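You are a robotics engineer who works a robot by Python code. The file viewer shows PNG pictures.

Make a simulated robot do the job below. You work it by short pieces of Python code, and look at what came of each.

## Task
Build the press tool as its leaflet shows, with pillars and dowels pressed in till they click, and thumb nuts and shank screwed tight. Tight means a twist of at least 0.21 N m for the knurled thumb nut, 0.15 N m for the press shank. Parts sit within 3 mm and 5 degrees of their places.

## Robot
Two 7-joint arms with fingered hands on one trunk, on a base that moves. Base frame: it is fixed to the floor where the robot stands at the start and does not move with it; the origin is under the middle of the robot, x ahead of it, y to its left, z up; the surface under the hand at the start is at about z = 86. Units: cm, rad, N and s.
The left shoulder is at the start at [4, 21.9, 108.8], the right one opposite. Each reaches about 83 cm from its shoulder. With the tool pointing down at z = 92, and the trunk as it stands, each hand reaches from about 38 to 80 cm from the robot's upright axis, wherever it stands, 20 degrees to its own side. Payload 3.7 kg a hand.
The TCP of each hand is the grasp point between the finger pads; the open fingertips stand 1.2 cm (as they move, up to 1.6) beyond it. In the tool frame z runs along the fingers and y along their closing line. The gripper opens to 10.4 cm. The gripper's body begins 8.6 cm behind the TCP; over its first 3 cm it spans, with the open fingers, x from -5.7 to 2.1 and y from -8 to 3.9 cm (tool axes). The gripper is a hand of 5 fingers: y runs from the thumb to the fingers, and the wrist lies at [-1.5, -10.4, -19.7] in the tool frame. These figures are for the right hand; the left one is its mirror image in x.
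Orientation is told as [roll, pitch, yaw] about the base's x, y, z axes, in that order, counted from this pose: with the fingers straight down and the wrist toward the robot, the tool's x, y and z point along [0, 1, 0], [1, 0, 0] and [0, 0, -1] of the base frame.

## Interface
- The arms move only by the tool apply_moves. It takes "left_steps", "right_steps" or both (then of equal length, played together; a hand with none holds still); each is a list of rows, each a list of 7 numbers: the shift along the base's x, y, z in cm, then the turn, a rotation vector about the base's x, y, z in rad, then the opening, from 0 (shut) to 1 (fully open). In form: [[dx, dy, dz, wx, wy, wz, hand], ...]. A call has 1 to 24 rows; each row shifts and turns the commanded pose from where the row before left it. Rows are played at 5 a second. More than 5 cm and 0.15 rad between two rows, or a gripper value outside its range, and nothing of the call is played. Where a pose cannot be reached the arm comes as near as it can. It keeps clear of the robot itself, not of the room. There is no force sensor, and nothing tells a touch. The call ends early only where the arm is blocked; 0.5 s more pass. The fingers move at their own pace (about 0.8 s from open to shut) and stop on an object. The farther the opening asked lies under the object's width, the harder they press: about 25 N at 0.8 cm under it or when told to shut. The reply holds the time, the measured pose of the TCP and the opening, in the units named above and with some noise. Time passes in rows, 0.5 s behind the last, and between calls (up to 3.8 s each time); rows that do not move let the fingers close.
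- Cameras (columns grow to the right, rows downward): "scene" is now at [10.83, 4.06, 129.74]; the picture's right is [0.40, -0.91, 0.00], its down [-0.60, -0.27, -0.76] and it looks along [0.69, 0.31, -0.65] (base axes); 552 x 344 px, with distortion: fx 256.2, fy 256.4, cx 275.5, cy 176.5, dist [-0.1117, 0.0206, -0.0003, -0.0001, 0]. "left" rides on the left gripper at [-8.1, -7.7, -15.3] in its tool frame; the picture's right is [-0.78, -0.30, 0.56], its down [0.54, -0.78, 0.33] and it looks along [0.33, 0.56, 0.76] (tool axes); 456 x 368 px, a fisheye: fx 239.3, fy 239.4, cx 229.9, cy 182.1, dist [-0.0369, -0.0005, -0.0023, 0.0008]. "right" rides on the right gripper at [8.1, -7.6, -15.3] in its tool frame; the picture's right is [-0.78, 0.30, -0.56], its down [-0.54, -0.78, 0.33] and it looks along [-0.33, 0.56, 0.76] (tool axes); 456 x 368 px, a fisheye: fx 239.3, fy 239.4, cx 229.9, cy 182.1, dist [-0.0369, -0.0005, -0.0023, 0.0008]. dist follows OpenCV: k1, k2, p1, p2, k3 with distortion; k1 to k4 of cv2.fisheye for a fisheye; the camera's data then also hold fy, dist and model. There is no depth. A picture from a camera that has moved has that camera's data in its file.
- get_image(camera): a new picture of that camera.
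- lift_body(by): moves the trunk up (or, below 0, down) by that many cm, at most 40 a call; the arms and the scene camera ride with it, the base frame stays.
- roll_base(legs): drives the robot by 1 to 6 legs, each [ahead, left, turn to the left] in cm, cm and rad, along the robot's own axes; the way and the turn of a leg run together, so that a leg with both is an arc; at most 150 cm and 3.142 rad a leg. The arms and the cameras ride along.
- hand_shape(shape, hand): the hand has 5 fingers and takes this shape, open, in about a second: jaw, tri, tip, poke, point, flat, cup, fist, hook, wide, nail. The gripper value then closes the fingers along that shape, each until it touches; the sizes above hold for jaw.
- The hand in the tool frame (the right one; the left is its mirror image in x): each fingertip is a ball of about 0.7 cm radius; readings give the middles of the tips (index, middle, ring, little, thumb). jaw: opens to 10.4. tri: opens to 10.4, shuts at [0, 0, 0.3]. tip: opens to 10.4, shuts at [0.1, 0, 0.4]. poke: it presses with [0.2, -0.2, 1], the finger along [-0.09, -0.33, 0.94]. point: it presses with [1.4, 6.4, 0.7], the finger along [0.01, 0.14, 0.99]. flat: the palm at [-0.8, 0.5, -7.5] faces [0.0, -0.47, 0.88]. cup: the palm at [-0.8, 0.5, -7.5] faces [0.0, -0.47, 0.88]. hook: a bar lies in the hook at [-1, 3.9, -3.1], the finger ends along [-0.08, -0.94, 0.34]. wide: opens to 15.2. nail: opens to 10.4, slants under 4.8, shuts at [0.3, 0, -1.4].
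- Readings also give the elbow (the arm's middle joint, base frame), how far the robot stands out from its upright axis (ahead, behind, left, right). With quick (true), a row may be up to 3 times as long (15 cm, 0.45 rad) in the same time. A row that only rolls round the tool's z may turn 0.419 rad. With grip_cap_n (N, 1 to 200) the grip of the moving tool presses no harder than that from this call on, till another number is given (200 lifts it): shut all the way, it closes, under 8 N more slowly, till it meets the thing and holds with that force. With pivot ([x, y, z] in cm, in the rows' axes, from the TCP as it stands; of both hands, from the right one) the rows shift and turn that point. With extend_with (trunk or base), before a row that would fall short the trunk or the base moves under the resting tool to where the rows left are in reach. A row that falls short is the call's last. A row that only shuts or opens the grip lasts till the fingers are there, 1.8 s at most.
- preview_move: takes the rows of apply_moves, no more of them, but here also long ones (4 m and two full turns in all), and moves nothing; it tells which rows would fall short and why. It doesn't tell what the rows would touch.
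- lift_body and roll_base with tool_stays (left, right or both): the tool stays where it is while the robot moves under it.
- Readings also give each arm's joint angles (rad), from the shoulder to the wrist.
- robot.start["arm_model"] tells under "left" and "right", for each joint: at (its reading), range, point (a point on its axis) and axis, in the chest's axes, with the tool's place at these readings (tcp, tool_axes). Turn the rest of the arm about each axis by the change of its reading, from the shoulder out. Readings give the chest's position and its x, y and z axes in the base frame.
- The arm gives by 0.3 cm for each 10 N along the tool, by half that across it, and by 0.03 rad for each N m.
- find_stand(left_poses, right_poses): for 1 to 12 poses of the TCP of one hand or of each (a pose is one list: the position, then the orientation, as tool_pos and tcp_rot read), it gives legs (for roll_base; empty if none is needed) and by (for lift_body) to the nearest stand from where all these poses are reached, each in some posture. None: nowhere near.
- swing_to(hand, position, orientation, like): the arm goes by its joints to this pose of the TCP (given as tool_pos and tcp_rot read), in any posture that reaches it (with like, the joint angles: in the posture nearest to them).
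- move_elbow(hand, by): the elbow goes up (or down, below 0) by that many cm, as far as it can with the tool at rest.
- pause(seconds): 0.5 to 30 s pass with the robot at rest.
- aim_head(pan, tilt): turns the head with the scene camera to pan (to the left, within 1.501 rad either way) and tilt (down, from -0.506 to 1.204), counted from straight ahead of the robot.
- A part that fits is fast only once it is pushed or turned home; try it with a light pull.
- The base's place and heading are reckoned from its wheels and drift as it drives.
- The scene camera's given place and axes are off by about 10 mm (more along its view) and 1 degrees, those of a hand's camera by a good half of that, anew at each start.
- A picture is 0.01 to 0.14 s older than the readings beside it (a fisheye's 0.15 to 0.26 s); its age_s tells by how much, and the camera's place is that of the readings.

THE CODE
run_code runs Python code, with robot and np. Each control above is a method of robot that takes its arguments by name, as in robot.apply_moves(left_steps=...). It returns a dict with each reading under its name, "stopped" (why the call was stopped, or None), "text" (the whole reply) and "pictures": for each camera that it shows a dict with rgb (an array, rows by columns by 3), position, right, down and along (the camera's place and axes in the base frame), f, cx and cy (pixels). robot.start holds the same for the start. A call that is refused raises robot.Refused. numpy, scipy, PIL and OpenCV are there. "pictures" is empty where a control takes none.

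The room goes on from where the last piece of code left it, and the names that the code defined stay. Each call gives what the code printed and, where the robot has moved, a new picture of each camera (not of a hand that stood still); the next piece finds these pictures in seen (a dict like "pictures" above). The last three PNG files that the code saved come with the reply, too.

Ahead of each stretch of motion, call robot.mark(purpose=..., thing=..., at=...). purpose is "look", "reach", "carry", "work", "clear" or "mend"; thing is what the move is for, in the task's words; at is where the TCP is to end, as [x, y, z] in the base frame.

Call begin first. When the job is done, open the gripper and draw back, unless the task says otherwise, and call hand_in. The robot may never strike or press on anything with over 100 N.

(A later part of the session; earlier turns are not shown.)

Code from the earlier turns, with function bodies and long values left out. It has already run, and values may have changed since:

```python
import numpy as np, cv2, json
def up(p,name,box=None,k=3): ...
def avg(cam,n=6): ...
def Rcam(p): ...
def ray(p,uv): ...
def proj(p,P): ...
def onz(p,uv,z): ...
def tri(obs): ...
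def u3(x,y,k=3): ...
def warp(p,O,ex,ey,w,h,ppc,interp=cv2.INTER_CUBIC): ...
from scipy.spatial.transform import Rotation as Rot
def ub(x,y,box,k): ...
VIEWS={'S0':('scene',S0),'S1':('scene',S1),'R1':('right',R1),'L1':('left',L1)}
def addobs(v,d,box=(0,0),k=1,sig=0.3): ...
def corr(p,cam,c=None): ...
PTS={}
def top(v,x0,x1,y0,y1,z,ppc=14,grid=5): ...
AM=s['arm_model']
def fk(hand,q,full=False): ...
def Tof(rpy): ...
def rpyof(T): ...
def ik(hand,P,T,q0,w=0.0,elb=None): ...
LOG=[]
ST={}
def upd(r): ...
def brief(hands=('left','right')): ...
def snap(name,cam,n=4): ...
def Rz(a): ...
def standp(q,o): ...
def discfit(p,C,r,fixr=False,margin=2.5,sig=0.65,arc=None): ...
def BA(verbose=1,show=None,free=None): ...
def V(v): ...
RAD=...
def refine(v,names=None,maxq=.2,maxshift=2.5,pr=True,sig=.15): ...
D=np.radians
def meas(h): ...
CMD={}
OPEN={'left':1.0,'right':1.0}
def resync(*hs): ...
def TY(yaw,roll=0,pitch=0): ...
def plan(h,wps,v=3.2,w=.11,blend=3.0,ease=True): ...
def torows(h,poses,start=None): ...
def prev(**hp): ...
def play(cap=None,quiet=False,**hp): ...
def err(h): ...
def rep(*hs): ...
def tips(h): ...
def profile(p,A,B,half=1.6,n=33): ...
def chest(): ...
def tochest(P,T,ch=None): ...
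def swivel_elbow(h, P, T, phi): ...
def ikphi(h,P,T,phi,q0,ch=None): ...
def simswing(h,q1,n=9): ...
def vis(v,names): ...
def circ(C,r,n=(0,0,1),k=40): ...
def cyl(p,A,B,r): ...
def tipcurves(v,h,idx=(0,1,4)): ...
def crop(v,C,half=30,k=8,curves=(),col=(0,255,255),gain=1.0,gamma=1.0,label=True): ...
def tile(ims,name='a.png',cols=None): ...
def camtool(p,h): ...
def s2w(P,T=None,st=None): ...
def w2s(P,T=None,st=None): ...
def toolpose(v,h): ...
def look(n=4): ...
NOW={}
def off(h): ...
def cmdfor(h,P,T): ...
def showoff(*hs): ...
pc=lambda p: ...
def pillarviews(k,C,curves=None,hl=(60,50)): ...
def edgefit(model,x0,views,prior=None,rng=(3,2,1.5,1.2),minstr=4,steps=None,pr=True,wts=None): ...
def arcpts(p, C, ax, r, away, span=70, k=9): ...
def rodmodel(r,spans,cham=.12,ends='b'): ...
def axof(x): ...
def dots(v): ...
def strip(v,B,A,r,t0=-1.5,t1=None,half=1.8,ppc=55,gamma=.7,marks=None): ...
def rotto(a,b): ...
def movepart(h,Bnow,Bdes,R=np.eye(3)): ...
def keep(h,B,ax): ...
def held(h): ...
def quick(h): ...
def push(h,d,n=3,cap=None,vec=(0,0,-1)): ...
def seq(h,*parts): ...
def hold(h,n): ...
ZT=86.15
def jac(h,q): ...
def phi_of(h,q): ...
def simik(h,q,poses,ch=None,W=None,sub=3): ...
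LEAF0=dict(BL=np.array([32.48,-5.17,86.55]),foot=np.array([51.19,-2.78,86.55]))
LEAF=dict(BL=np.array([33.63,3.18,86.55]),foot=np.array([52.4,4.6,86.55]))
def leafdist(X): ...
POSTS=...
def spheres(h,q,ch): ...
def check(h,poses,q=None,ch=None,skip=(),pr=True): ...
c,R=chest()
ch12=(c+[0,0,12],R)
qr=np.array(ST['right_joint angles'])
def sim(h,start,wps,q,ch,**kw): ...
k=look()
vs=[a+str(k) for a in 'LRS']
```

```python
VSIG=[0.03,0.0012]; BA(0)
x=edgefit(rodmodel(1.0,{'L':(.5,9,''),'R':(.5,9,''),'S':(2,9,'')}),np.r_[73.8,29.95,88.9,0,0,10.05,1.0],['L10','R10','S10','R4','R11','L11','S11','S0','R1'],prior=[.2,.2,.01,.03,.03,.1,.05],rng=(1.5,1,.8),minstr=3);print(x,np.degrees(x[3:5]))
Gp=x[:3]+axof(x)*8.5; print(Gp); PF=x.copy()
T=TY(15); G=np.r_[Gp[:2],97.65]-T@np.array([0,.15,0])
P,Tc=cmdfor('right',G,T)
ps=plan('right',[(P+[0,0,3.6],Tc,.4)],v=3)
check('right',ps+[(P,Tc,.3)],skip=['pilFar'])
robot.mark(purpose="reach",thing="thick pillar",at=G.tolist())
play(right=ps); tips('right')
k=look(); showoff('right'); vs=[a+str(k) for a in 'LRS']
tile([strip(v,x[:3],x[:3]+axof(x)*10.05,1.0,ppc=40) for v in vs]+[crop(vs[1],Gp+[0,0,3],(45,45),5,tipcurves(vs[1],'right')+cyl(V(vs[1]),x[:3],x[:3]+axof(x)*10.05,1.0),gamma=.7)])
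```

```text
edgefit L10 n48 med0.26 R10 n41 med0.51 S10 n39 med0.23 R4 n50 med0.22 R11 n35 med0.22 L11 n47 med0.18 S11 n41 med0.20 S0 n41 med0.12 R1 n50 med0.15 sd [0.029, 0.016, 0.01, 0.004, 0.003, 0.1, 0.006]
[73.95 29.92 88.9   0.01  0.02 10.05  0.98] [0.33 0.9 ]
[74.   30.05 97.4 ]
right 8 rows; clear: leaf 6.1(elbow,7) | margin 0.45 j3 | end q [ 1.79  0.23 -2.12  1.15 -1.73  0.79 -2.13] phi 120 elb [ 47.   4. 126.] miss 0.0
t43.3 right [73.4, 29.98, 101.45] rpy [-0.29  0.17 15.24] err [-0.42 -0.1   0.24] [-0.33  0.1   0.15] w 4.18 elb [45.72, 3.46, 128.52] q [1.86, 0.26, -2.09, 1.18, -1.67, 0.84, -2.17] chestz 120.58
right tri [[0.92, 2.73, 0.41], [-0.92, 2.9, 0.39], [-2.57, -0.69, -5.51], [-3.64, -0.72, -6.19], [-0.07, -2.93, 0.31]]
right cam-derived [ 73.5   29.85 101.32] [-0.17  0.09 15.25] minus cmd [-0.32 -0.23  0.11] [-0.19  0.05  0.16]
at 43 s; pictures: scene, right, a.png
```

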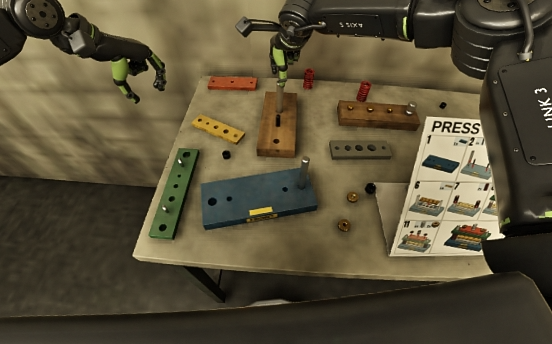

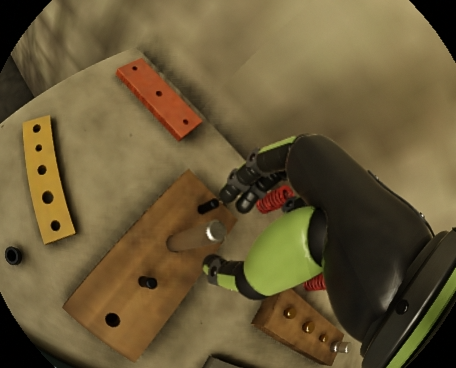

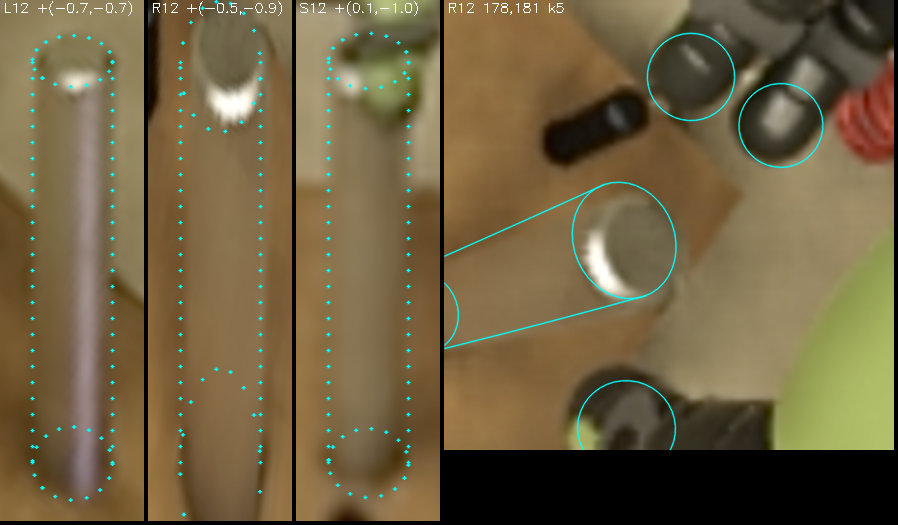

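```python
T=TY(15); G=np.array([73.92,29.92,97.65])-T@np.array([0,.15,0])
P,Tc=cmdfor('right',G,T)
ps=plan('right',[(P+[0,0,2.2],Tc,.36),(P,Tc,.31)],v=1.6)
play(right=ps+[(P,Tc,0.0)],cap=12); tips('right')
k=look(); showoff('right'); vs=[a+str(k) for a in 'LRS']
tile([strip(v,x[:3],x[:3]+axof(x)*10.05,1.0,ppc=40) for v in vs]+[crop(vs[1],Gp+[0,0,0],(45,45),5,tipcurves(vs[1],'right')+cyl(V(vs[1]),x[:3],x[:3]+axof(x)*10.05,1.0),gamma=.7)])
```

```text
t46.3 right [74.05, 29.97, 97.63] rpy [ 0.17  0.06 15.24] err [-0.05 -0.14  0.09] [-0.04  0.15  0.4 ] w 1.2 elb [46.14, 4.24, 126.39] q [1.8, 0.24, -2.12, 1.15, -1.72, 0.78, -2.14] chestz 120.58
right tri [[0.96, 0.97, 0.43], [-0.88, 1.25, 0.37], [-2.52, -0.7, -6.11], [-3.57, -0.76, -6.66], [-0.04, -1.66, 0.28]]
right cam-derived [73.97 29.79 97.7 ] [ 0.18  0.02 15.2 ] minus cmd [-0.13 -0.32  0.16] [-0.02  0.11  0.37]
at 46 s; pictures: scene, right, a.png
```

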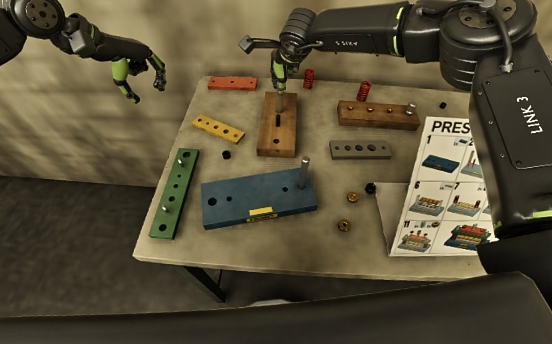

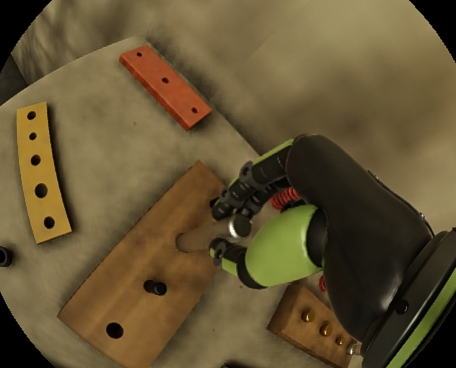

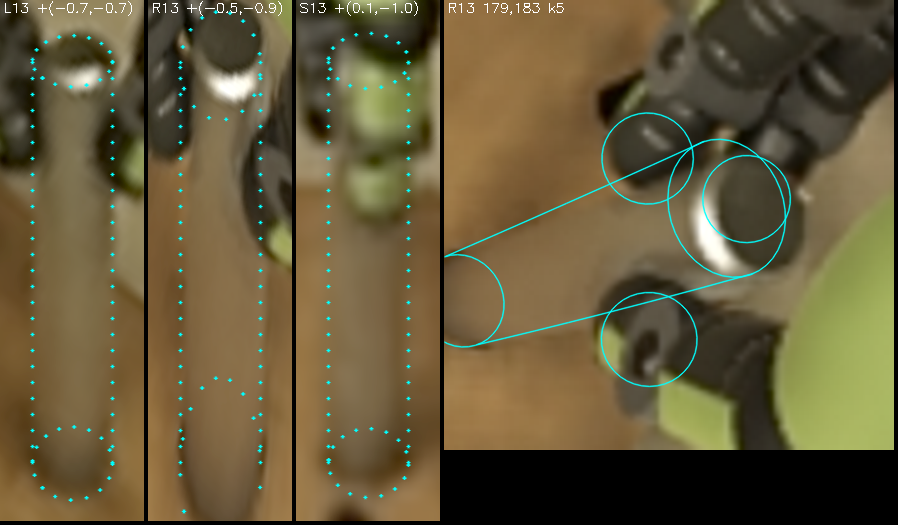

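```python
H=PTS['bpL']; robot.mark(purpose="carry",thing="thick pillar",at=[float(H[0]),float(H[1]),97.7])
T=TY(24); P0=CMD['right'][0]; P,Tc=cmdfor('right',np.r_[H[:2],100.9]-T@np.array([0,-.1,0]),T); P=P+off('right')[0]*.5
ps=seq('right',([(P0+[0,0,3.2],None)],dict(v=1.1,ease=False)),([(P0+[0,0,7.0],None),(P+[0,0,3.2],Tc),(P,Tc)],dict(v=2.8,blend=2.5)))
check('right',ps,skip=['pilFar']); POSTS.pop('pilFar')
play(right=ps); tips('right')
k=look(); showoff('right'); vs=[a+str(k) for a in 'LRS']
B=H+[0,0,1.3]
tile([strip(v,B,B+[0,0,12.3],1.0,ppc=50,half=2.4,t0=-2.5,marks=[circ(H,1.02,k=25)]) for v in vs])
```

```text
right 20 rows; clear: leaf 6.4(elbow,0) | margin 0.31 j2 | end q [ 2.09 -0.09 -1.98  1.93 -1.91  1.12 -1.22] phi 129 elb [ 42.  14. 136.] miss 0.0
t50.8 right [42.58, 43.12, 100.85] rpy [ 0.06 -0.23 23.78] err [-0.14 -0.07  0.03] [ 0.12 -0.07  0.15] w 1.21 elb [43.62, 12.19, 131.45] q [1.95, -0.02, -1.86, 1.96, -2.0, 1.28, -1.27] chestz 120.59
right tri [[0.96, 0.97, 0.43], [-0.72, 1.17, 0.33], [-2.47, -0.38, -6.58], [-3.64, -0.43, -7.17], [0.12, -1.47, 0.33]]
right cam-derived [ 42.48  43.03 100.79] [ 0.04 -0.2  23.76] minus cmd [-0.24 -0.16 -0.03] [ 0.09 -0.05  0.12]
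at 51 s; pictures: scene, right, a.png
```

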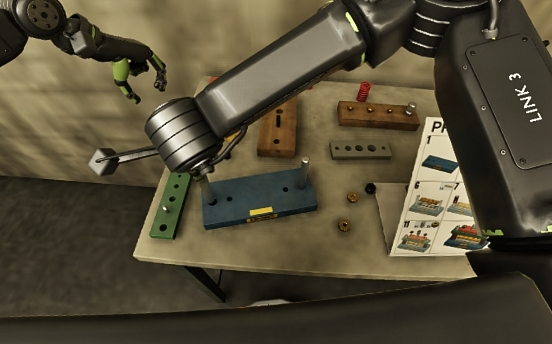

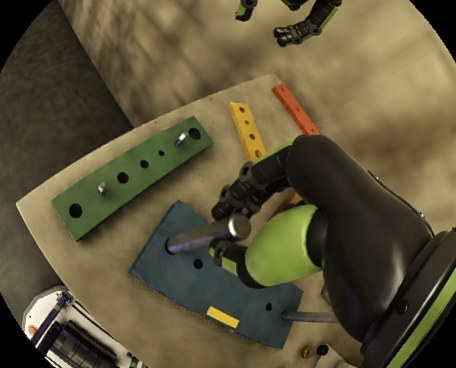

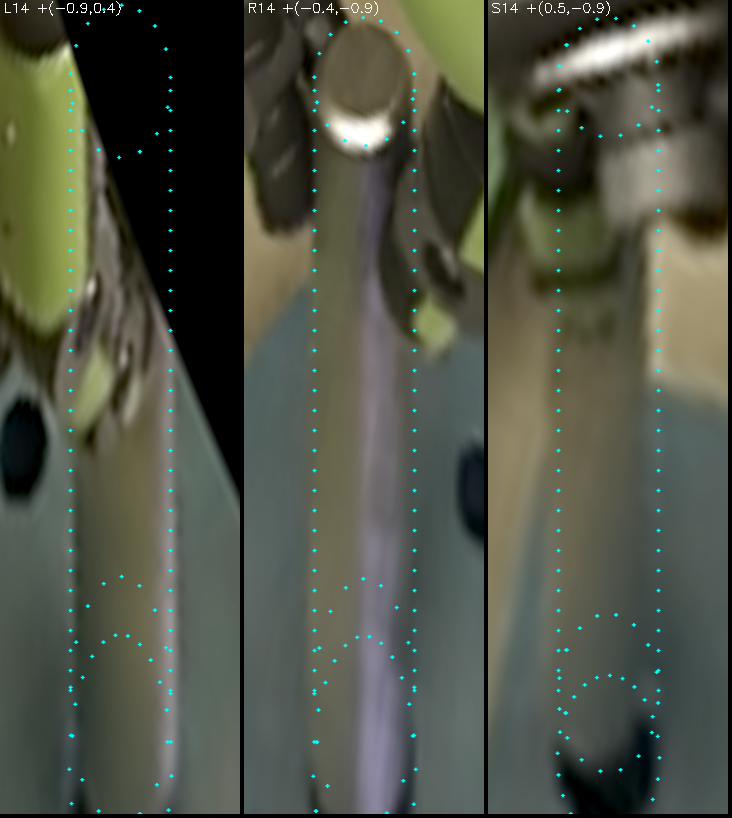

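```python
for v in vs: refine(v,vis(v,[n for n in RAD if n not in('bpR','bpL')]),maxq=.14,maxshift=2,pr=False)
BA(3,['bpL','bdL']); H=PTS['bpL']
x=edgefit(rodmodel(1.0,{'L':(.8,5,''),'R':(.8,8,''),'S':(.8,7,'')},cham=.15),np.r_[H+[-.05,.1,1.3],0,0,12.3,.99],vs,prior=[.2,.2,.05,.03,.03,.1,.02],rng=(1.5,1,.8),minstr=3);print(x[:3]-H,np.degrees(x[3:5]),x[6])
tile([strip(v,x[:3],x[:3]+axof(x)*x[5],1.0,ppc=45,t0=-3,marks=[circ(H,1.02,k=25)]) for v in vs]+[crop(v,x[:3]+axof(x)*3,(30,35),7,dots(v),gamma=.7) for v in vs[:2]])
```

```text
scene [-0.    1.14 -1.68] [ 0.62 -0.11 -0.52] sd [0.07 0.15 0.15] [0.05 0.05 0.05]
left [-0.09  0.07  0.22] [ 0.36 -0.48 -0.02] sd [0.12 0.09 0.15] [0.05 0.06 0.05]
right [ 0.29 -0.16  0.97] [-0.18 -0.33 -0.26] sd [0.13 0.08 0.15] [0.05 0.05 0.05]
stand 0 [-0.02  0.42] 0.1910910461491175
L14 16 rms 0.12 del [ 0.04 -0.02  0.  ] [ 0.02  0.09 -0.03] []
R14 12 rms 0.10 del [-0.    0.01  0.01] [-0.02  0.04  0.02] []
S14 11 rms 0.08 del [0. 0. 0.] [0.01 0.01 0.  ] []
bpL [42.6  43.   88.66] [0.05 0.05 0.2 ]
bdL [43.7  39.27 88.67] [0.05 0.05 0.2 ]
edgefit L14 n24 med0.20 R14 n34 med0.21 S14 n33 med0.29 sd [0.025, 0.025, 0.05, 0.007, 0.005, 0.1, 0.009]
[-0.08  0.1   1.3 ] [-0.72 -0.19] 1.0085425464877362
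at 51 s; pictures: a.png
```

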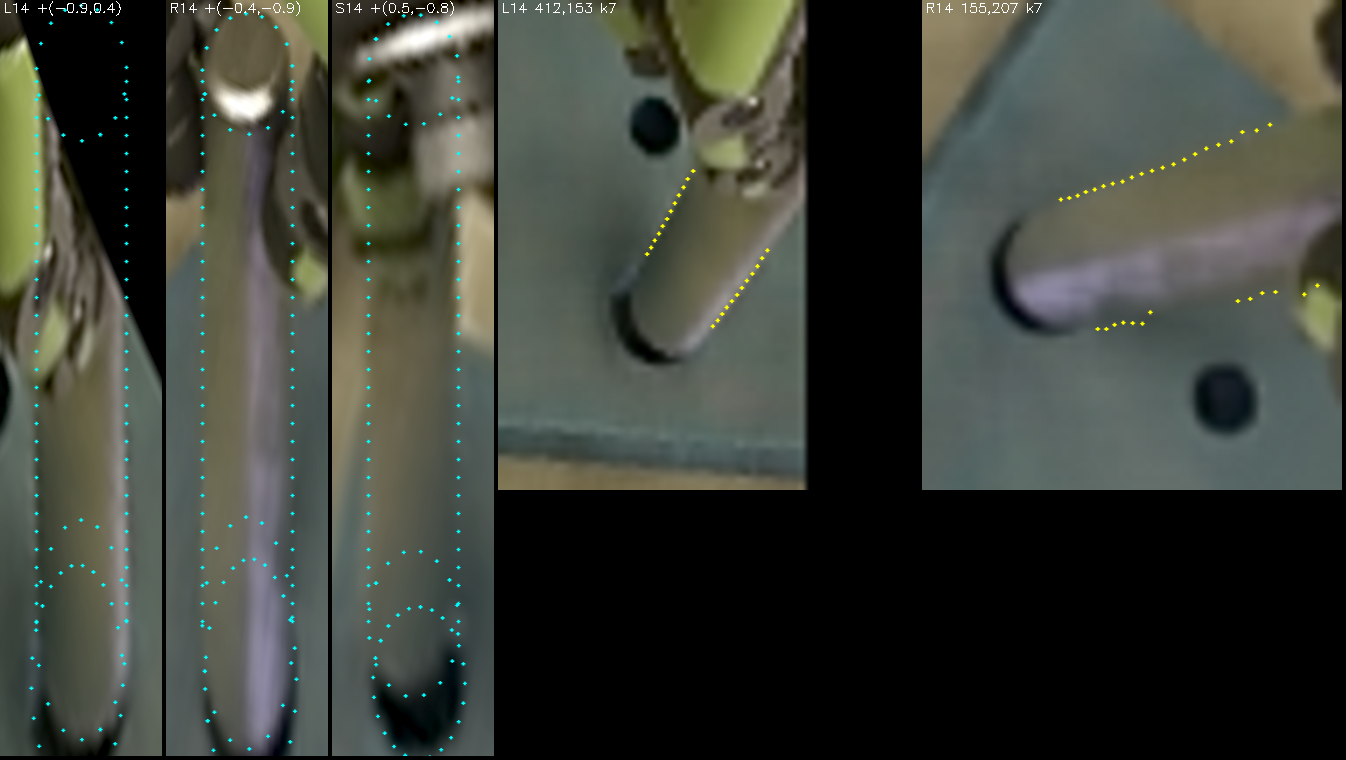

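```python
def insert(h,x,H,depth,step=.4,above=.35):
    keep(h,x[:3],axof(x)); P,Tc=movepart(h,x[:3],H+[0,0,above],rotto(axof(x),[0,0,1])); o=OPEN[h]
    ps=plan(h,[(P,Tc)],v=.6,w=.04,ease=False); n=int(np.ceil((above+depth)/step))
    ps+=[(P-[0,0,(above+depth)*(i+1)/n],Tc,o) for i in range(n)]
    e0=off(h)[0]; play(**{h:ps}); quick(h); e=off(h)[0]; print('foot',held(h)[0]-H,'give',e-e0); return e-e0
robot.mark(purpose="work",thing="thick pillar",at=[float(H[0]),float(H[1]),97.5])
g=insert('right',x,H,1.5)
if g[2]<.3:
    e0=off('right')[0]
    e,p=push('right',.8,cap=22); print(held('right')[0]-H)
    e,p=push('right',max(.2,.95-(e[2]-e0[2])),n=2); print(held('right')[0]-H); tips('right'); z=NOW['right'][0][2]
    e,p=push('right',e[2]-e0[2]+.33,n=3,vec=(0,0,1)); print(held('right')[0]-H,'rose by',NOW['right'][0][2]-z)
k=look(); vs=[a+str(k) for a in 'LRS']
tile([strip(v,H,H+[0,0,10.25],1.0,ppc=45,t0=-2) for v in vs])
```

```text
t52.5 right [42.69, 43.07, 97.91] rpy [ 0.11  0.29 23.95] err [-0.24 -0.05 -0.11] [ 0.16 -0.3   0.32] w 1.21 elb [44.68, 12.38, 129.38] q [1.87, -0.02, -1.89, 1.94, -2.07, 1.29, -1.26] chestz 120.41
foot [ 0.04 -0.04 -1.46] give [ 0.01 -0.03  0.04]
t53.4 push 0.80 -> z 97.51 off [-0.35 -0.27  0.29] [ 0.28 -0.55  0.21] w 1.01 chest 120.49 read 97.69
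[-0.01 -0.08 -1.98]
t54.2 push 0.67 -> z 97.53 off [-0.3  -0.19  0.98] [ 0.54 -0.69  0.13] w 1.07 chest 120.67 read 97.51
[ 0.07  0.05 -1.96]
right tri [[0.81, 0.9, 0.41], [-0.77, 1.15, 0.33], [-2.47, -0.38, -6.58], [-3.64, -0.43, -7.17], [0.0, -1.55, 0.25]]
t55.0 push 1.30 -> z 97.67 off [-0.35 -0.16 -0.18] [ 0.02 -0.15  0.15] w 0.99 chest 120.58 read 97.72
[-0.09 -0.02 -1.82] rose by 0.1420890543462292
at 55 s; pictures: scene, right, a.png
```

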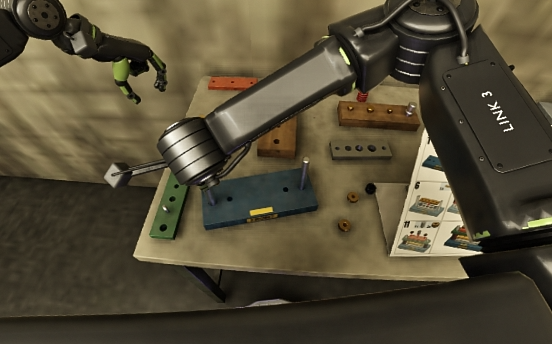

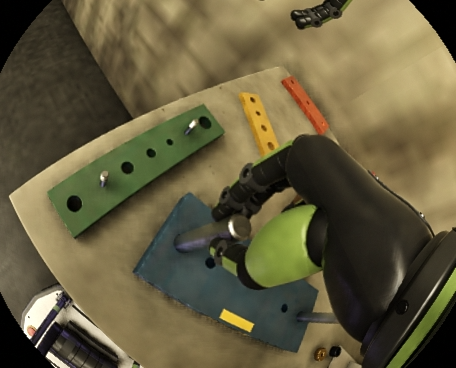

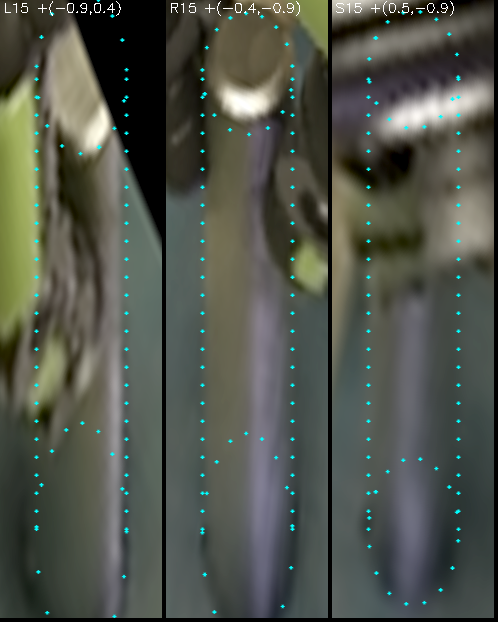

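```python
z=NOW['right'][0][2]
e,p=push('right',.22,n=1,vec=(0,0,1)); k=look(6); print('rose',NOW['right'][0][2]-z,off('right')[0]); tips('right')
vs=[a+str(k) for a in 'LRS']
tile([crop(v,H+[0,0,10.25],(22,22),9,[circ(H+[0,0,10.25],1.0)],gamma=.7) for v in ('R14','R15',vs[1])][1:]+[crop(v,H+[0,0,10.25],(22,22),9,[circ(H+[0,0,10.25],1.0)],gamma=.7) for v in ('L15',vs[0])])
```

```text
t55.5 push 0.22 -> z 97.72 off [-0.35 -0.16 -0.35] [ 0.05 -0.17  0.16] w 0.92 chest 120.58 read 97.77
rose 0.05129943713524199 [-0.35 -0.16 -0.35]
right tri [[0.82, 1.01, 0.44], [-0.81, 1.22, 0.45], [-2.47, -0.38, -6.58], [-3.64, -0.43, -7.17], [0.0, -1.55, 0.25]]
at 56 s; pictures: scene, a.png
```

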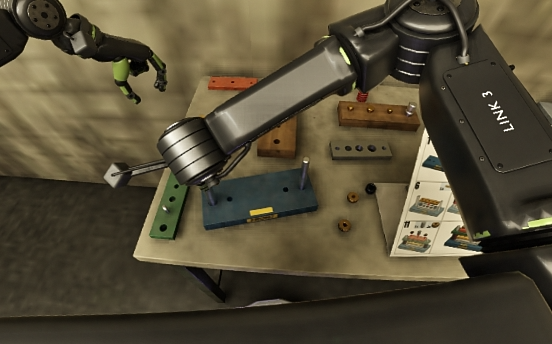

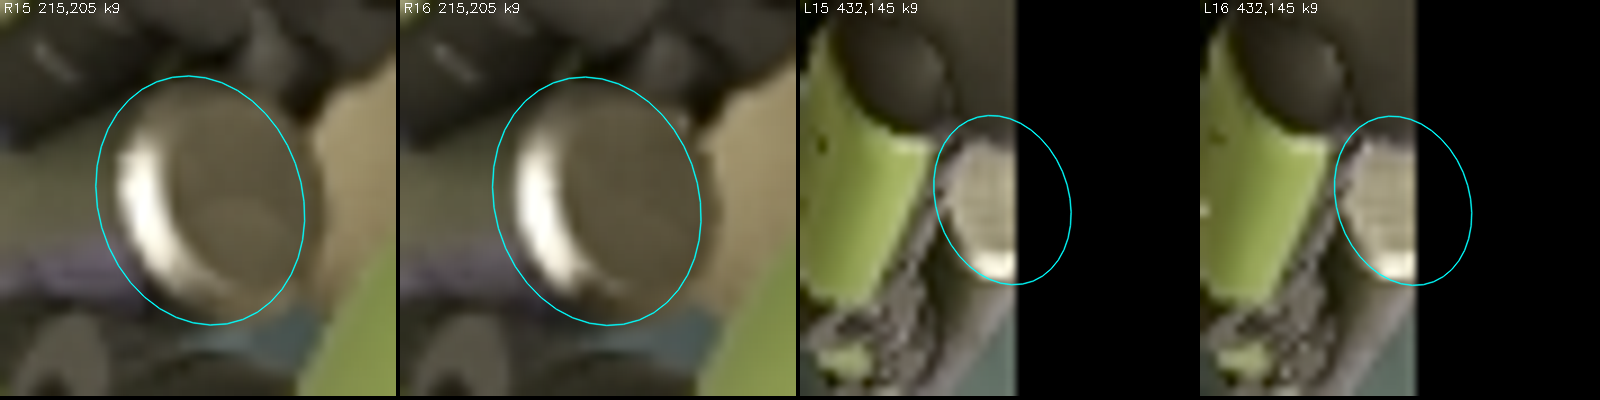

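```python
POSTS['pilL']=(42.6,43,99,1.0)
print('old TL',onz(V('S2'),u3(1529,310),112.05),PTS['lTL'],PTS['lBL'],PTS['lBR'])
TLn=onz(V('S11'),ub(588,352,(230,0),3),PTS['lTL'][2])[0]; T2=onz(V('S11'),ub(840,363,(230,0),3),PTS['lTL'][2])[0]
BLn=onz(V('S11'),ub(476,769,(230,0),3),86.55)[0];B2=onz(V('S11'),ub(795,765,(230,0),3),86.55)[0]
print(TLn,T2,BLn,B2,'foot',onz(V('S11'),ub(430,549,(230,0),3),86.55))
exn=(B2-BLn)/np.linalg.norm(B2-BLn); upn=(TLn-BLn); upn-=exn*(upn@exn); upn/=np.linalg.norm(upn); yawn=np.degrees(np.arctan2(exn[0],-exn[1])); pit=np.degrees(np.arccos(upn[2])); print(yawn,pit)
Gl=TLn+exn*13-upn*1.0; Tl=TY(yawn,0,pit)
P,T=CMD['right']; P=P-[0,0,.33]
pr=seq('right',[(P,T,.25),(P,T,.42),(P+[0,0,.8],T,.44)],([(P+[0,0,7],T),([50,14,117],TY(10,0,15)),(Gl+upn*7,Tl),(Gl+upn*3.5,Tl,.4)],dict(blend=5)))
Q=check('right',pr); prev(right=pr); print(Gl)
```

```text
old TL [[ 47.88  -3.84 112.05]] [ 47.75  -3.69 112.14] [32.58 -5.24 86.37] [ 37.17 -47.29  86.14]
[ 49.02   3.86 112.14] [ 50.39 -12.42 112.14] [33.79  3.2  86.55] [ 35.23 -22.41  86.55] foot [[52.61  4.35 86.55]]
3.22035423392669 30.7844301246805
right 25 rows; clear: leaf 5.6(hand,24), pilL 2.1(hand,0) | margin 0.12 j6 | end q [ 2.1   1.33 -1.68  1.72 -1.44  1.86 -2.63] phi 78 elb [ 29. -24. 125.] miss 0.0
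right 25 rows: every row is in reach
[ 49.24  -9.14 111.28]
at 56 s; pictures: scene
```

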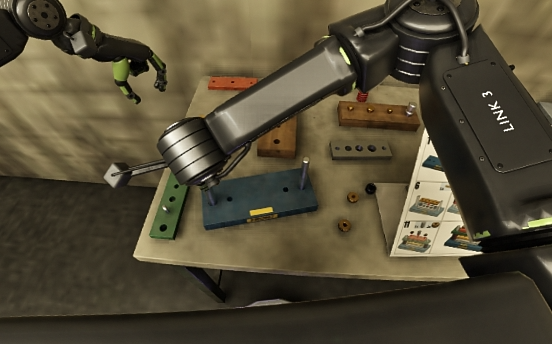

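```python
robot.mark(purpose="clear",thing="thick pillar",at=[42.6,43,104.5])
play(right=pr[:3],quiet=True)
robot.mark(purpose="mend",thing="leaflet",at=Gl.tolist())
play(right=pr[3:])
k=look(); showoff('right'); vs=[a+str(k) for a in 'LRS']
edge=TLn+exn*np.linspace(0,42,30)[:,None]
tile([crop(vs[1],Gl,(110,90),3,tipcurves(vs[1],'right')+[edge],gamma=.8),crop(vs[2],Gl+[0,4,0],(60,60),4,tipcurves(vs[2],'right')+[edge],gamma=.8)])
print(check('right',plan('right',[(Gl,None),(Gl+[-.4,-8,0],TY(yawn+3,0,pit))]))[-1])
```

```text
t62.6 right [50.81, -9.38, 114.14] rpy [ 0.06 30.6   3.21] err [-0.22 -0.34 -0.15] [ 0.06 -0.19 -0.04] w 4.13 elb [28.34, -24.25, 124.92] q [2.06, 1.34, -1.62, 1.72, -1.45, 1.87, -2.62] chestz 120.61
right cam-derived [ 50.86  -9.4  114.15] [ 0.19 30.62  3.19] minus cmd [-0.16 -0.36 -0.13] [ 0.17 -0.15 -0.13]
right 6 rows; clear: leaf 1.5(hand,5) | margin 0.11 j7 | end q [ 2.04  1.51 -1.64  1.69 -1.52  1.86 -2.9 ] phi 75 elb [ 24. -26. 122.] miss 0.0
[ 2.04  1.51 -1.64  1.69 -1.52  1.86 -2.9 ]
at 63 s; pictures: scene, right, a.png
```

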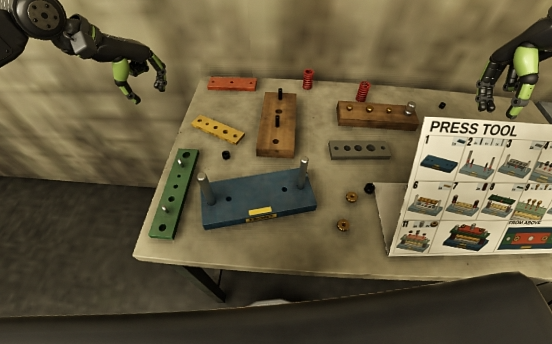

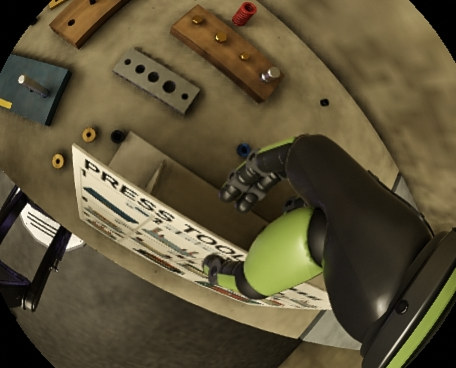

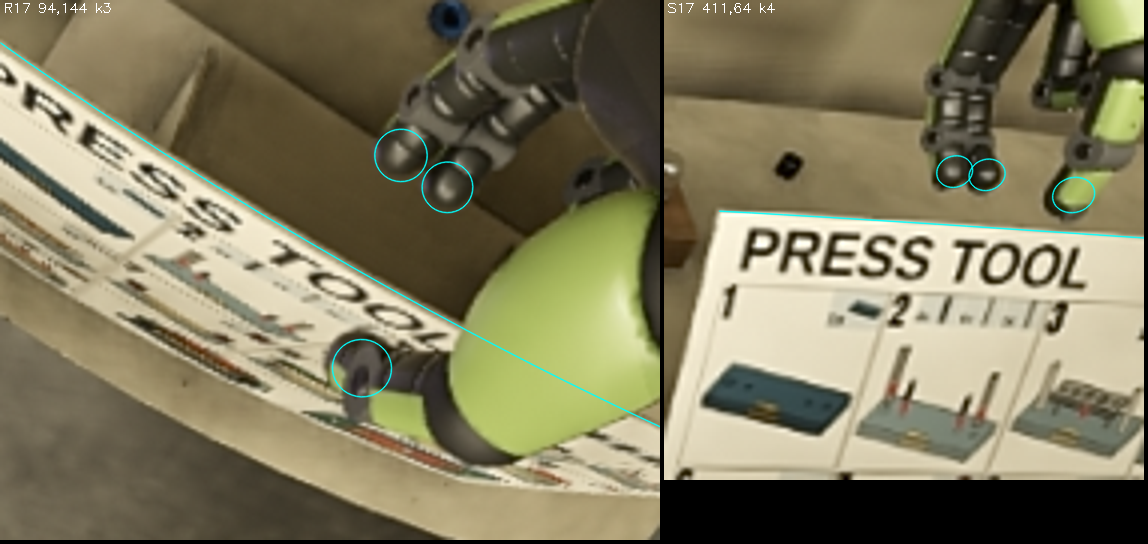

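```python
nrm=np.cross(exn,upn); nrm*=np.sign(nrm[0])
P,Tc=cmdfor('right',Gl+nrm*.1,Tl)
P2=P+[-.5,-8.7,.1]; T2=Rz(D(2.5))@Tc
ps=seq('right',([(P,Tc,.25)],dict(v=1.3)),[(P,Tc,0.)])
sl=seq('right',ps,([(P2,T2)],dict(v=1.1)))[len(ps):]
prev(right=ps+sl)
play(right=ps,cap=10); tips('right')
play(right=sl); 
k=look(); vs=[a+str(k) for a in 'LRS']
fr=[LEAF0['BL']+(LEAF0['foot']-LEAF0['BL'])*np.linspace(0,1,9)[:,None],PTS['lBL']+(PTS['lTL']-PTS['lBL'])*np.linspace(0,1,9)[:,None],PTS['lBL']+(PTS['lBR']-PTS['lBL'])*np.linspace(0,1,19)[:,None]]
tile([crop(vs[2],(460,175),(92,100),4,fr,gamma=.8)])
```

```text
right 16 rows: every row is in reach
t65.2 right [49.21, -8.87, 111.4] rpy [ 0.17 30.6   3.21] err [-0.28 -0.09  0.04] [ 0.33 -0.33 -0.23] w 0.02 elb [26.89, -25.02, 123.85] q [2.01, 1.41, -1.63, 1.83, -1.46, 1.82, -2.58] chestz 120.61
right tri [[0.92, 0.46, 0.38], [-0.93, 0.57, 0.44], [-2.49, -0.67, -5.71], [-3.6, -0.79, -6.24], [-0.01, -0.78, 0.3]]
t67.7 right [48.8, -17.71, 111.37] rpy [ 0.17 30.88  5.61] err [-0.19 -0.23 -0.09] [ 0.32 -0.03 -0.32] w 0.02 elb [23.7, -26.08, 122.19] q [2.0, 1.52, -1.59, 1.67, -1.53, 1.87, -2.91] chestz 120.61
at 68 s; pictures: scene, right, a.png
```

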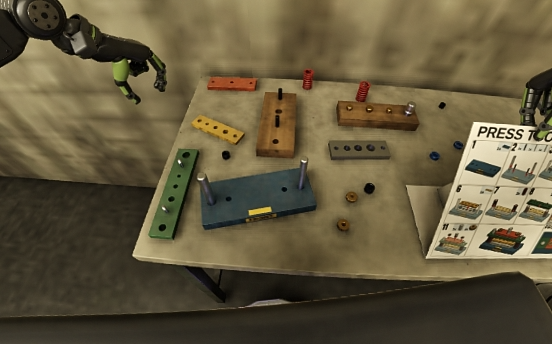

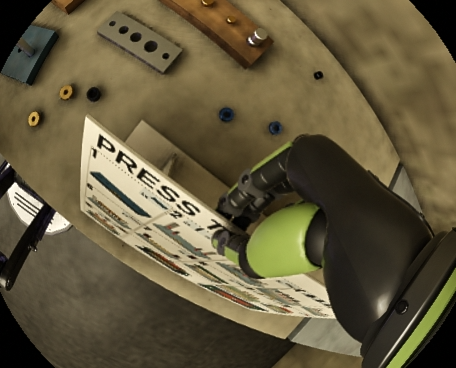

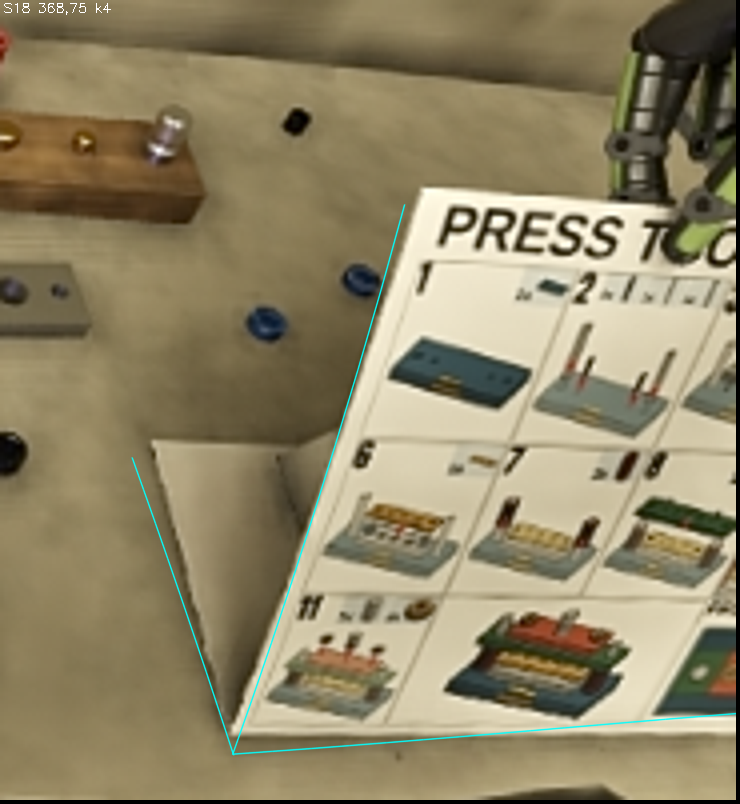

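```python
BLn=onz(V('S18'),ub(233,737,(368,75),4),86.55)[0]; ft=onz(V('S18'),ub(152,440,(368,75),4),86.55)[0]; B2=onz(V('S18'),ub(730,735,(368,75),4),86.55)[0]
def lcen(BL,ft): f=(ft-BL)/np.linalg.norm(ft-BL); return BL+f*9.5+np.array([f[1],-f[0],0])*21,np.degrees(np.arctan2(f[1],f[0]))
print(BLn,ft,B2,lcen(BLn,ft),lcen(**{'BL':LEAF0['BL'],'ft':LEAF0['foot']})); LEAF.update(BL=BLn,foot=ft)
P,T=CMD['right']
robot.mark(purpose="clear",thing="leaflet",at=[56,-8,118])
pr=seq('right',[(P,T,.2),(P,T,.35)],([(P+upn*6,T),([57,-4,119],TY(5,0,8),.35)],dict(blend=4)))
Q=check('right',pr)
play(right=pr)
ch=chest()
for phi in(110,125):
    st=CMD['right']; q,e,E=ikphi('right',*st,phi,np.array(ST['right_joint angles']),ch); print('phi',phi,q,E)
    for wps in([([62,6,108],TY(25))],[([80,30,100],TY(5)),([80,30,91.5],None)],[([80,30,105],None),([43.6,39.2,105],TY(16)),([43.6,39.2,91.5],None)],[([43.6,39.2,104],None),([63,6.7,100],TY(6)),([63,6.7,87.6],None)],[([63,6.7,103],None),([45.4,32.9,103],TY(16)),([45.4,32.9,90],None)]):
        q,st=sim('right',st,wps,q,ch)
```

```text
[33.45 -5.37 86.55] [52.6  -4.4  86.55] [ 34.69 -36.78  86.55] (array([ 44.  , -25.86,  86.55]), np.float64(2.9125068595880985)) (array([ 44.56, -24.8 ,  86.55]), np.float64(7.279492660340515))
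right 11 rows; clear: leaf 2.6(hand,0) | margin 0.07 j6 | end q [ 2.06  1.26 -1.5   1.81 -1.6   1.65 -2.52] phi 75 elb [ 30. -23. 126.] miss 0.0
t71.7 right [56.94, -4.14, 119.08] rpy [-0.11  7.85  4.98] err [-0.06 -0.14  0.08] [-0.1  -0.16  0.  ] w 3.63 elb [29.32, -23.18, 126.79] q [2.15, 1.27, -1.61, 1.81, -1.58, 1.62, -2.53] chestz 120.61
phi 110 [ 2.87  1.11 -2.56  1.81 -1.34  1.29 -2.56] [ 25.6  -22.27 134.78]
right 7 rows; clear: leaf 9.4(hand,2) | margin 0.01 j3 | end q [ 2.48  0.99 -2.51  1.9  -1.51  0.74 -2.59] phi 114 elb [ 32. -19. 134.] miss 0.0
right 15 rows; clear: leaf 10.6(wrist,0) | margin 0.06 j3 | end q [ 1.57 -0.05 -2.3   0.5  -1.38  0.73 -2.35] phi 131 elb [ 46.  13. 119.] miss 0.0
right 22 rows; clear: leaf 10.7(elbow,0), pilL 1.1(hand,21) | margin 0.09 j2 | end q [ 2.16 -0.31 -2.35  1.97 -2.05  0.87 -0.74] phi 151 elb [ 38.  20. 136.] miss 0.0
right 21 rows; clear: leaf -0.5(fore,20), table 4.4(hand,20), pilL 1.4(hand,0) | margin -0.33 j3 | end q [ 2.02  0.7  -2.71  1.85 -2.5   0.57 -1.27] phi 138 elb [ 41. -11. 130.] miss 0.0
right 21 rows; clear: leaf -0.2(fore,0), table 5.4(hand,0), pilR 4.2(hand,20) | margin -0.38 j3 | end q [ 2.1  -0.15 -2.45  2.11 -2.28  0.9  -0.66] phi 149 elb [ 42.  15. 135.] miss 0.0
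phi 125 [ 2.87  1.11 -2.56  1.81 -1.34  1.29 -2.56] [ 25.61 -22.27 134.79]
right 7 rows; clear: leaf 9.4(hand,2) | margin 0.01 j3 | end q [ 2.48  0.99 -2.51  1.9  -1.51  0.74 -2.59] phi 114 elb [ 32. -19. 134.] miss 0.0
right 15 rows; clear: leaf 10.6(wrist,0) | margin 0.06 j3 | end q [ 1.57 -0.05 -2.3   0.5  -1.38  0.73 -2.35] phi 131 elb [ 46.  13. 119.] miss 0.0
right 22 rows; clear: leaf 10.7(elbow,0), pilL 1.1(hand,21) | margin 0.09 j2 | end q [ 2.16 -0.31 -2.35  1.97 -2.05  0.87 -0.74] phi 151 elb [ 38.  20. 136.] miss 0.0
right 21 rows; clear: leaf -0.5(fore,20), table 4.4(hand,20), pilL 1.4(hand,0) | margin -0.33 j3 | end q [ 2.02  0.7  -2.71  1.85 -2.5   0.57 -1.27] phi 138 elb [ 41. -11. 130.] miss 0.0
right 21 rows; clear: leaf -0.2(fore,0), table 5.4(hand,0), pilR 4.2(hand,20) | margin -0.38 j3 | end q [ 2.1  -0.15 -2.45  2.11 -2.28  0.9  -0.66] phi 149 elb [ 42.  15. 135.] miss 0.0
at 72 s; pictures: scene, right
```

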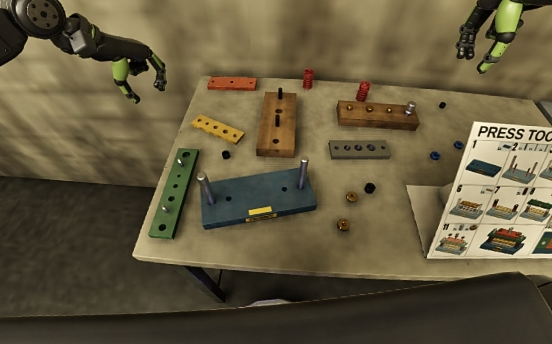

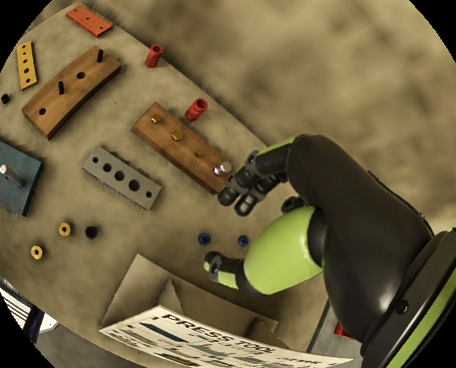

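```python
ch=chest()
for phi in(75,90,100):
    st=CMD['right']; q,e,E=ikphi('right',*st,phi,np.array(ST['right_joint angles']),ch); print('phi',phi,q,E)
    for wps in([([63,7,109],TY(22))],[([80,30,100],TY(5,8)),([80,30,91.8],None)],[([80,30,105],None),([43.6,39.2,105],TY(16,8)),([43.6,39.2,91.5],None)]):
        q,st=sim('right',st,wps,q,ch)
st=CMD['left'];q=np.array(ST['left_joint angles'])
for wps in([([68,30,100],TY(-15,-8)),([68,30,91.8],None)],[([68,30,104],None),([47.4,26.6,104],TY(5,-8)),([47.4,26.6,91.5],None)]):
    q,st=sim('left',st,wps,q,ch)
DW={}
for nm,vv in(('N',['L4','R4','R10','R11','R12','R13','L10','L11','R18','S17']),('F',['R4','R10','R11','R12','L10','L11','S17','R1'])):
    b=PTS['d%sb'%nm]; vv=[v for v in vv if v in VIEWS]
    x=edgefit(rodmodel(.58,{'L':(.4,3.2,'t'),'R':(.4,3.2,'t'),'S':(.4,3.2,'t')},cham=.1),np.r_[b[:2],88.9,0,0,3.7,.56],vv,prior=[.2,.2,.01,.05,.05,.2,.05],rng=(2,1.5,1),minstr=6);print(x,np.degrees(x[3:5]),'top',x[:3]+axof(x)*x[5]); DW[nm]=x
tile([strip(v,DW[n][:3],DW[n][:3]+axof(DW[n])*DW[n][5],DW[n][6],ppc=50,half=1.5) for n,v in(('N','L4'),('N','R4'),('N','R13'),('N','L11'),('F','R12'),('F','R4'),('F','L11'),('F','S17'))])
```

```text
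phi 75 [ 2.05  1.27 -1.49  1.81 -1.6   1.65 -2.52] [ 30.26 -23.26 125.98]
right 8 rows; clear: leaf 9.5(fore,7) | margin 0.39 j6 | end q [ 1.8   1.12 -1.59  1.87 -1.77  1.17 -2.55] phi 87 elb [ 35. -20. 124.] miss 0.0
right 14 rows; clear: leaf 1.8(elbow,7) | margin 0.48 j7 | end q [ 1.43  0.11 -1.64  0.62 -1.93  0.82 -2.33] phi 92 elb [ 46.   8. 116.] miss 0.0
right 22 rows; clear: leaf 4.8(elbow,8), pilL 2.2(hand,21) | margin 0.43 j4 | end q [ 1.53  0.16 -1.88  2.03 -2.42  1.4  -1.15] phi 98 elb [ 47.   7. 119.] miss 0.0
phi 90 [ 2.64  1.21 -2.22  1.81 -1.45  1.44 -2.53] [ 27.36 -23.2  131.15]
right 8 rows; clear: leaf 10.3(hand,2) | margin 0.32 j3 | end q [ 2.3   1.03 -2.24  1.87 -1.61  0.9  -2.51] phi 106 elb [ 34. -19. 131.] miss 0.0
right 14 rows; clear: leaf 7.5(elbow,13) | margin 0.32 j3 | end q [ 1.56  0.07 -2.11  0.62 -1.5   0.67 -2.3 ] phi 119 elb [ 47.   9. 119.] miss 0.0
right 22 rows; clear: leaf 7.5(elbow,0), pilL 2.2(hand,21) | margin 0.34 j3 | end q [ 1.94 -0.06 -2.23  2.03 -2.28  1.04 -0.77] phi 131 elb [ 44.  13. 131.] miss 0.0
phi 100 [ 2.87  1.11 -2.54  1.81 -1.34  1.29 -2.55] [ 25.67 -22.33 134.63]
right 8 rows; clear: leaf 10.3(hand,2) | margin 0.02 j3 | end q [ 2.47  0.94 -2.49  1.87 -1.51  0.76 -2.51] phi 116 elb [ 33. -18. 135.] miss 0.0
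right 14 rows; clear: leaf 8.3(elbow,13) | margin 0.08 j3 | end q [ 1.6   0.04 -2.26  0.62 -1.34  0.62 -2.31] phi 129 elb [ 46.  10. 120.] miss 0.0
right 22 rows; clear: leaf 8.4(elbow,0), pilL 2.2(hand,21) | margin 0.20 j3 | end q [ 2.08 -0.19 -2.35  2.03 -2.26  0.88 -0.61] phi 145 elb [ 41.  16. 135.] miss 0.0
left 14 rows; clear: leaf 29.3(cam,11) | margin 0.56 j2 | end q [ 1.54  0.16 -1.86  1.15  1.31 -0.69  0.8 ] phi 104 elb [ 38.  56. 119.] miss 0.0
left 16 rows; clear: leaf 22.2(cam,15), pilR 2.3(hand,15) | margin 0.42 j4 | end q [ 1.68  0.17 -2.02  2.04  0.77 -1.25  2.1 ] phi 110 elb [ 38.  56. 123.] miss 0.0
edgefit L4 n25 med0.18 R4 n25 med0.11 R10 n25 med0.76 R11 n25 med0.26 R12 n22 med0.74 R13 n25 med0.33 L10 n25 med0.35 L11 n25 med0.25 R18 n0 med-1.00 S17 n25 med0.12 sd [0.021, 0.022, 0.01, 0.008, 0.008, 0.024, 0.007]
[67.9  29.98 88.9   0.02 -0.    3.69  0.6 ] [ 1.2  -0.27] top [67.98 29.96 92.59]
edgefit R4 n25 med0.12 R10 n25 med0.31 R11 n25 med0.07 R12 n22 med1.14 L10 n25 med0.27 L11 n25 med0.17 S17 n25 med0.11 R1 n25 med0.10 sd [0.037, 0.02, 0.01, 0.015, 0.009, 0.029, 0.009]
[80.   30.08 88.9  -0.02 -0.    3.75  0.59] [-0.96 -0.03] top [79.93 30.08 92.65]
at 72 s; pictures: a.png
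```

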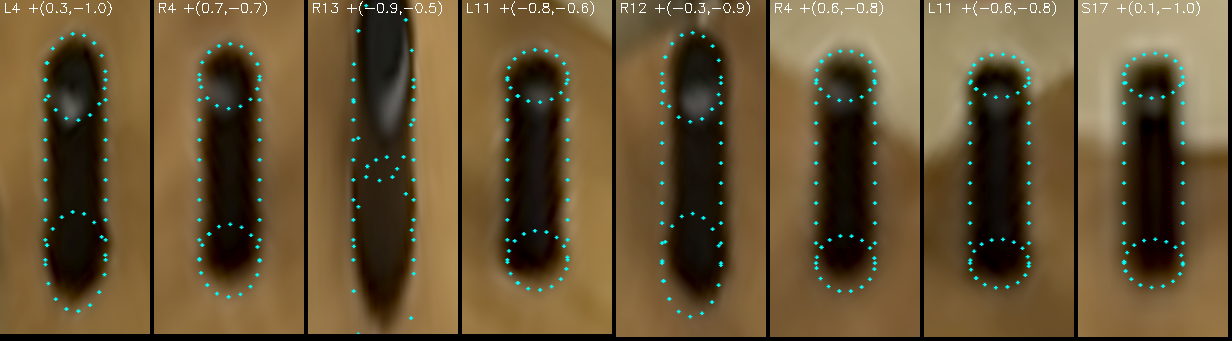

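```python
robot.mark(purpose="reach",thing="near dowel",at=[68,30,91.8])
upd(robot.move_elbow(hand='right',by=5.0)); print(ST['right_elbow'],phi_of('right',ST['right_joint angles']))
upd(robot.hand_shape(shape='tip',hand='left')); OPEN['left']=1.0; tips('left'); rep('left','right')
T=TY(-15,-8)
pl=plan('left',[([66,35,101],T,.4),([67.95,29.95,95.3],T,.32)],blend=6)
pr=plan('right',[([63,6,109],TY(22))])
check('left',pl);check('right',pr)
play(left=pl,right=pr); tips('left')
k=look(); showoff('left','right'); vs=[a+str(k) for a in 'LRS']
for v in vs: refine(v,vis(v,[n for n in RAD if n not in('bpR','bpL')]),maxq=.14,maxshift=2,pr=False)
BA(3,['bdR','bdL'])
x=DW['N']; cur=lambda v: tipcurves(v,'left',(0,1,2,3,4))+cyl(V(v),x[:3],x[:3]+axof(x)*x[5],.6)
tile([crop(vs[0],x[:3]+[0,0,6],(45,45),6,cur(vs[0]),gamma=.7),crop(vs[1],x[:3]+[0,0,6],(45,45),6,cur(vs[1]),gamma=.7)])
```

```text
[26.71, -22.99, 131.31] 90.06923461181614
left tip [[0.0, 5.78, 0.3], [0.86, -0.4, -4.31], [2.47, -0.68, -5.48], [3.66, -0.96, -6.18], [-0.01, -5.89, 0.19]]
t74.1 left [57.99, 57.07, 106.89] rpy [  0.11   0.11 -34.95] err [-0.01  0.07 -0.11] [0.16 0.03 0.05] w 9.75 elb [22.87, 75.08, 124.56] q [1.77, 0.94, -1.66, 1.56, 1.8, -1.01, -0.2] chestz 120.67
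t74.1 right [56.93, -4.16, 119.07] rpy [-0.11  7.85  4.98] err [-0.07 -0.16  0.07] [-0.1  -0.16  0.  ] w 3.63 elb [26.8, -23.11, 131.57] q [2.67, 1.21, -2.26, 1.81, -1.44, 1.43, -2.54] chestz 120.67
left 12 rows; clear: leaf 29.2(cam,11) | margin 0.57 j2 | end q [ 1.59  0.17 -1.82  1.19  1.35 -0.75  0.78] phi 103 elb [ 38.  56. 121.] miss 0.0
right 7 rows; clear: leaf 10.0(hand,2) | margin 0.29 j3 | end q [ 2.33  1.05 -2.28  1.86 -1.59  0.89 -2.54] phi 106 elb [ 33. -20. 132.] miss 0.0
t77.1 left [67.85, 29.92, 95.36] rpy [ -8.02   0.17 -15.24] err [-0.1  -0.03  0.06] [ 0.02  0.17 -0.24] w 3.23 elb [37.67, 56.63, 120.82] q [1.59, 0.18, -1.81, 1.2, 1.34, -0.77, 0.78] chestz 120.68
t77.1 right [62.99, 5.8, 108.97] rpy [ 0.06 -0.11 22.  ] err [-0.01 -0.2  -0.03] [ 0.1  -0.08  0.  ] w 3.63 elb [32.65, -20.23, 129.63] q [2.24, 1.09, -2.14, 1.87, -1.63, 0.96, -2.56] chestz 120.68
left tip [[0.04, 2.23, 0.34], [0.91, -0.47, -4.82], [2.47, -0.72, -5.67], [3.67, -0.81, -6.19], [0.01, -2.47, 0.25]]
left cam-derived [67.89 30.06 95.32] [ -7.81   0.24 -15.24] minus cmd [-0.06  0.11  0.02] [ 0.24  0.18 -0.24]
right cam-derived [ 63.02   5.68 108.9 ] [ 0.07 -0.18 22.01] minus cmd [ 0.02 -0.32 -0.1 ] [ 0.13 -0.14  0.01]
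scene [ 0.01  1.14 -1.72] [ 0.59 -0.12 -0.51] sd [0.06 0.13 0.14] [0.05 0.05 0.04]
left [-0.1   0.05  0.19] [ 0.32 -0.48  0.  ] sd [0.1  0.08 0.14] [0.05 0.05 0.04]
right [ 0.3  -0.15  0.96] [-0.19 -0.35 -0.25] sd [0.11 0.07 0.13] [0.05 0.05 0.05]
stand 0 [-0.03  0.4 ] 0.18313863745727504
L19 8 rms 0.13 del [-0.03 -0.   -0.06] [-0.03 -0.03  0.04] []
R19 13 rms 0.04 del [-0.01 -0.01 -0.  ] [ 0.02 -0.06  0.02] []
S19 17 rms 0.09 del [ 0. -0.  0.] [ 0.    0.01 -0.  ] []
bdR [47.39 26.6  88.65] [0.05 0.05 0.18]
bdL [43.68 39.27 88.65] [0.05 0.05 0.18]
at 77 s; pictures: scene, right, left, a.png
```

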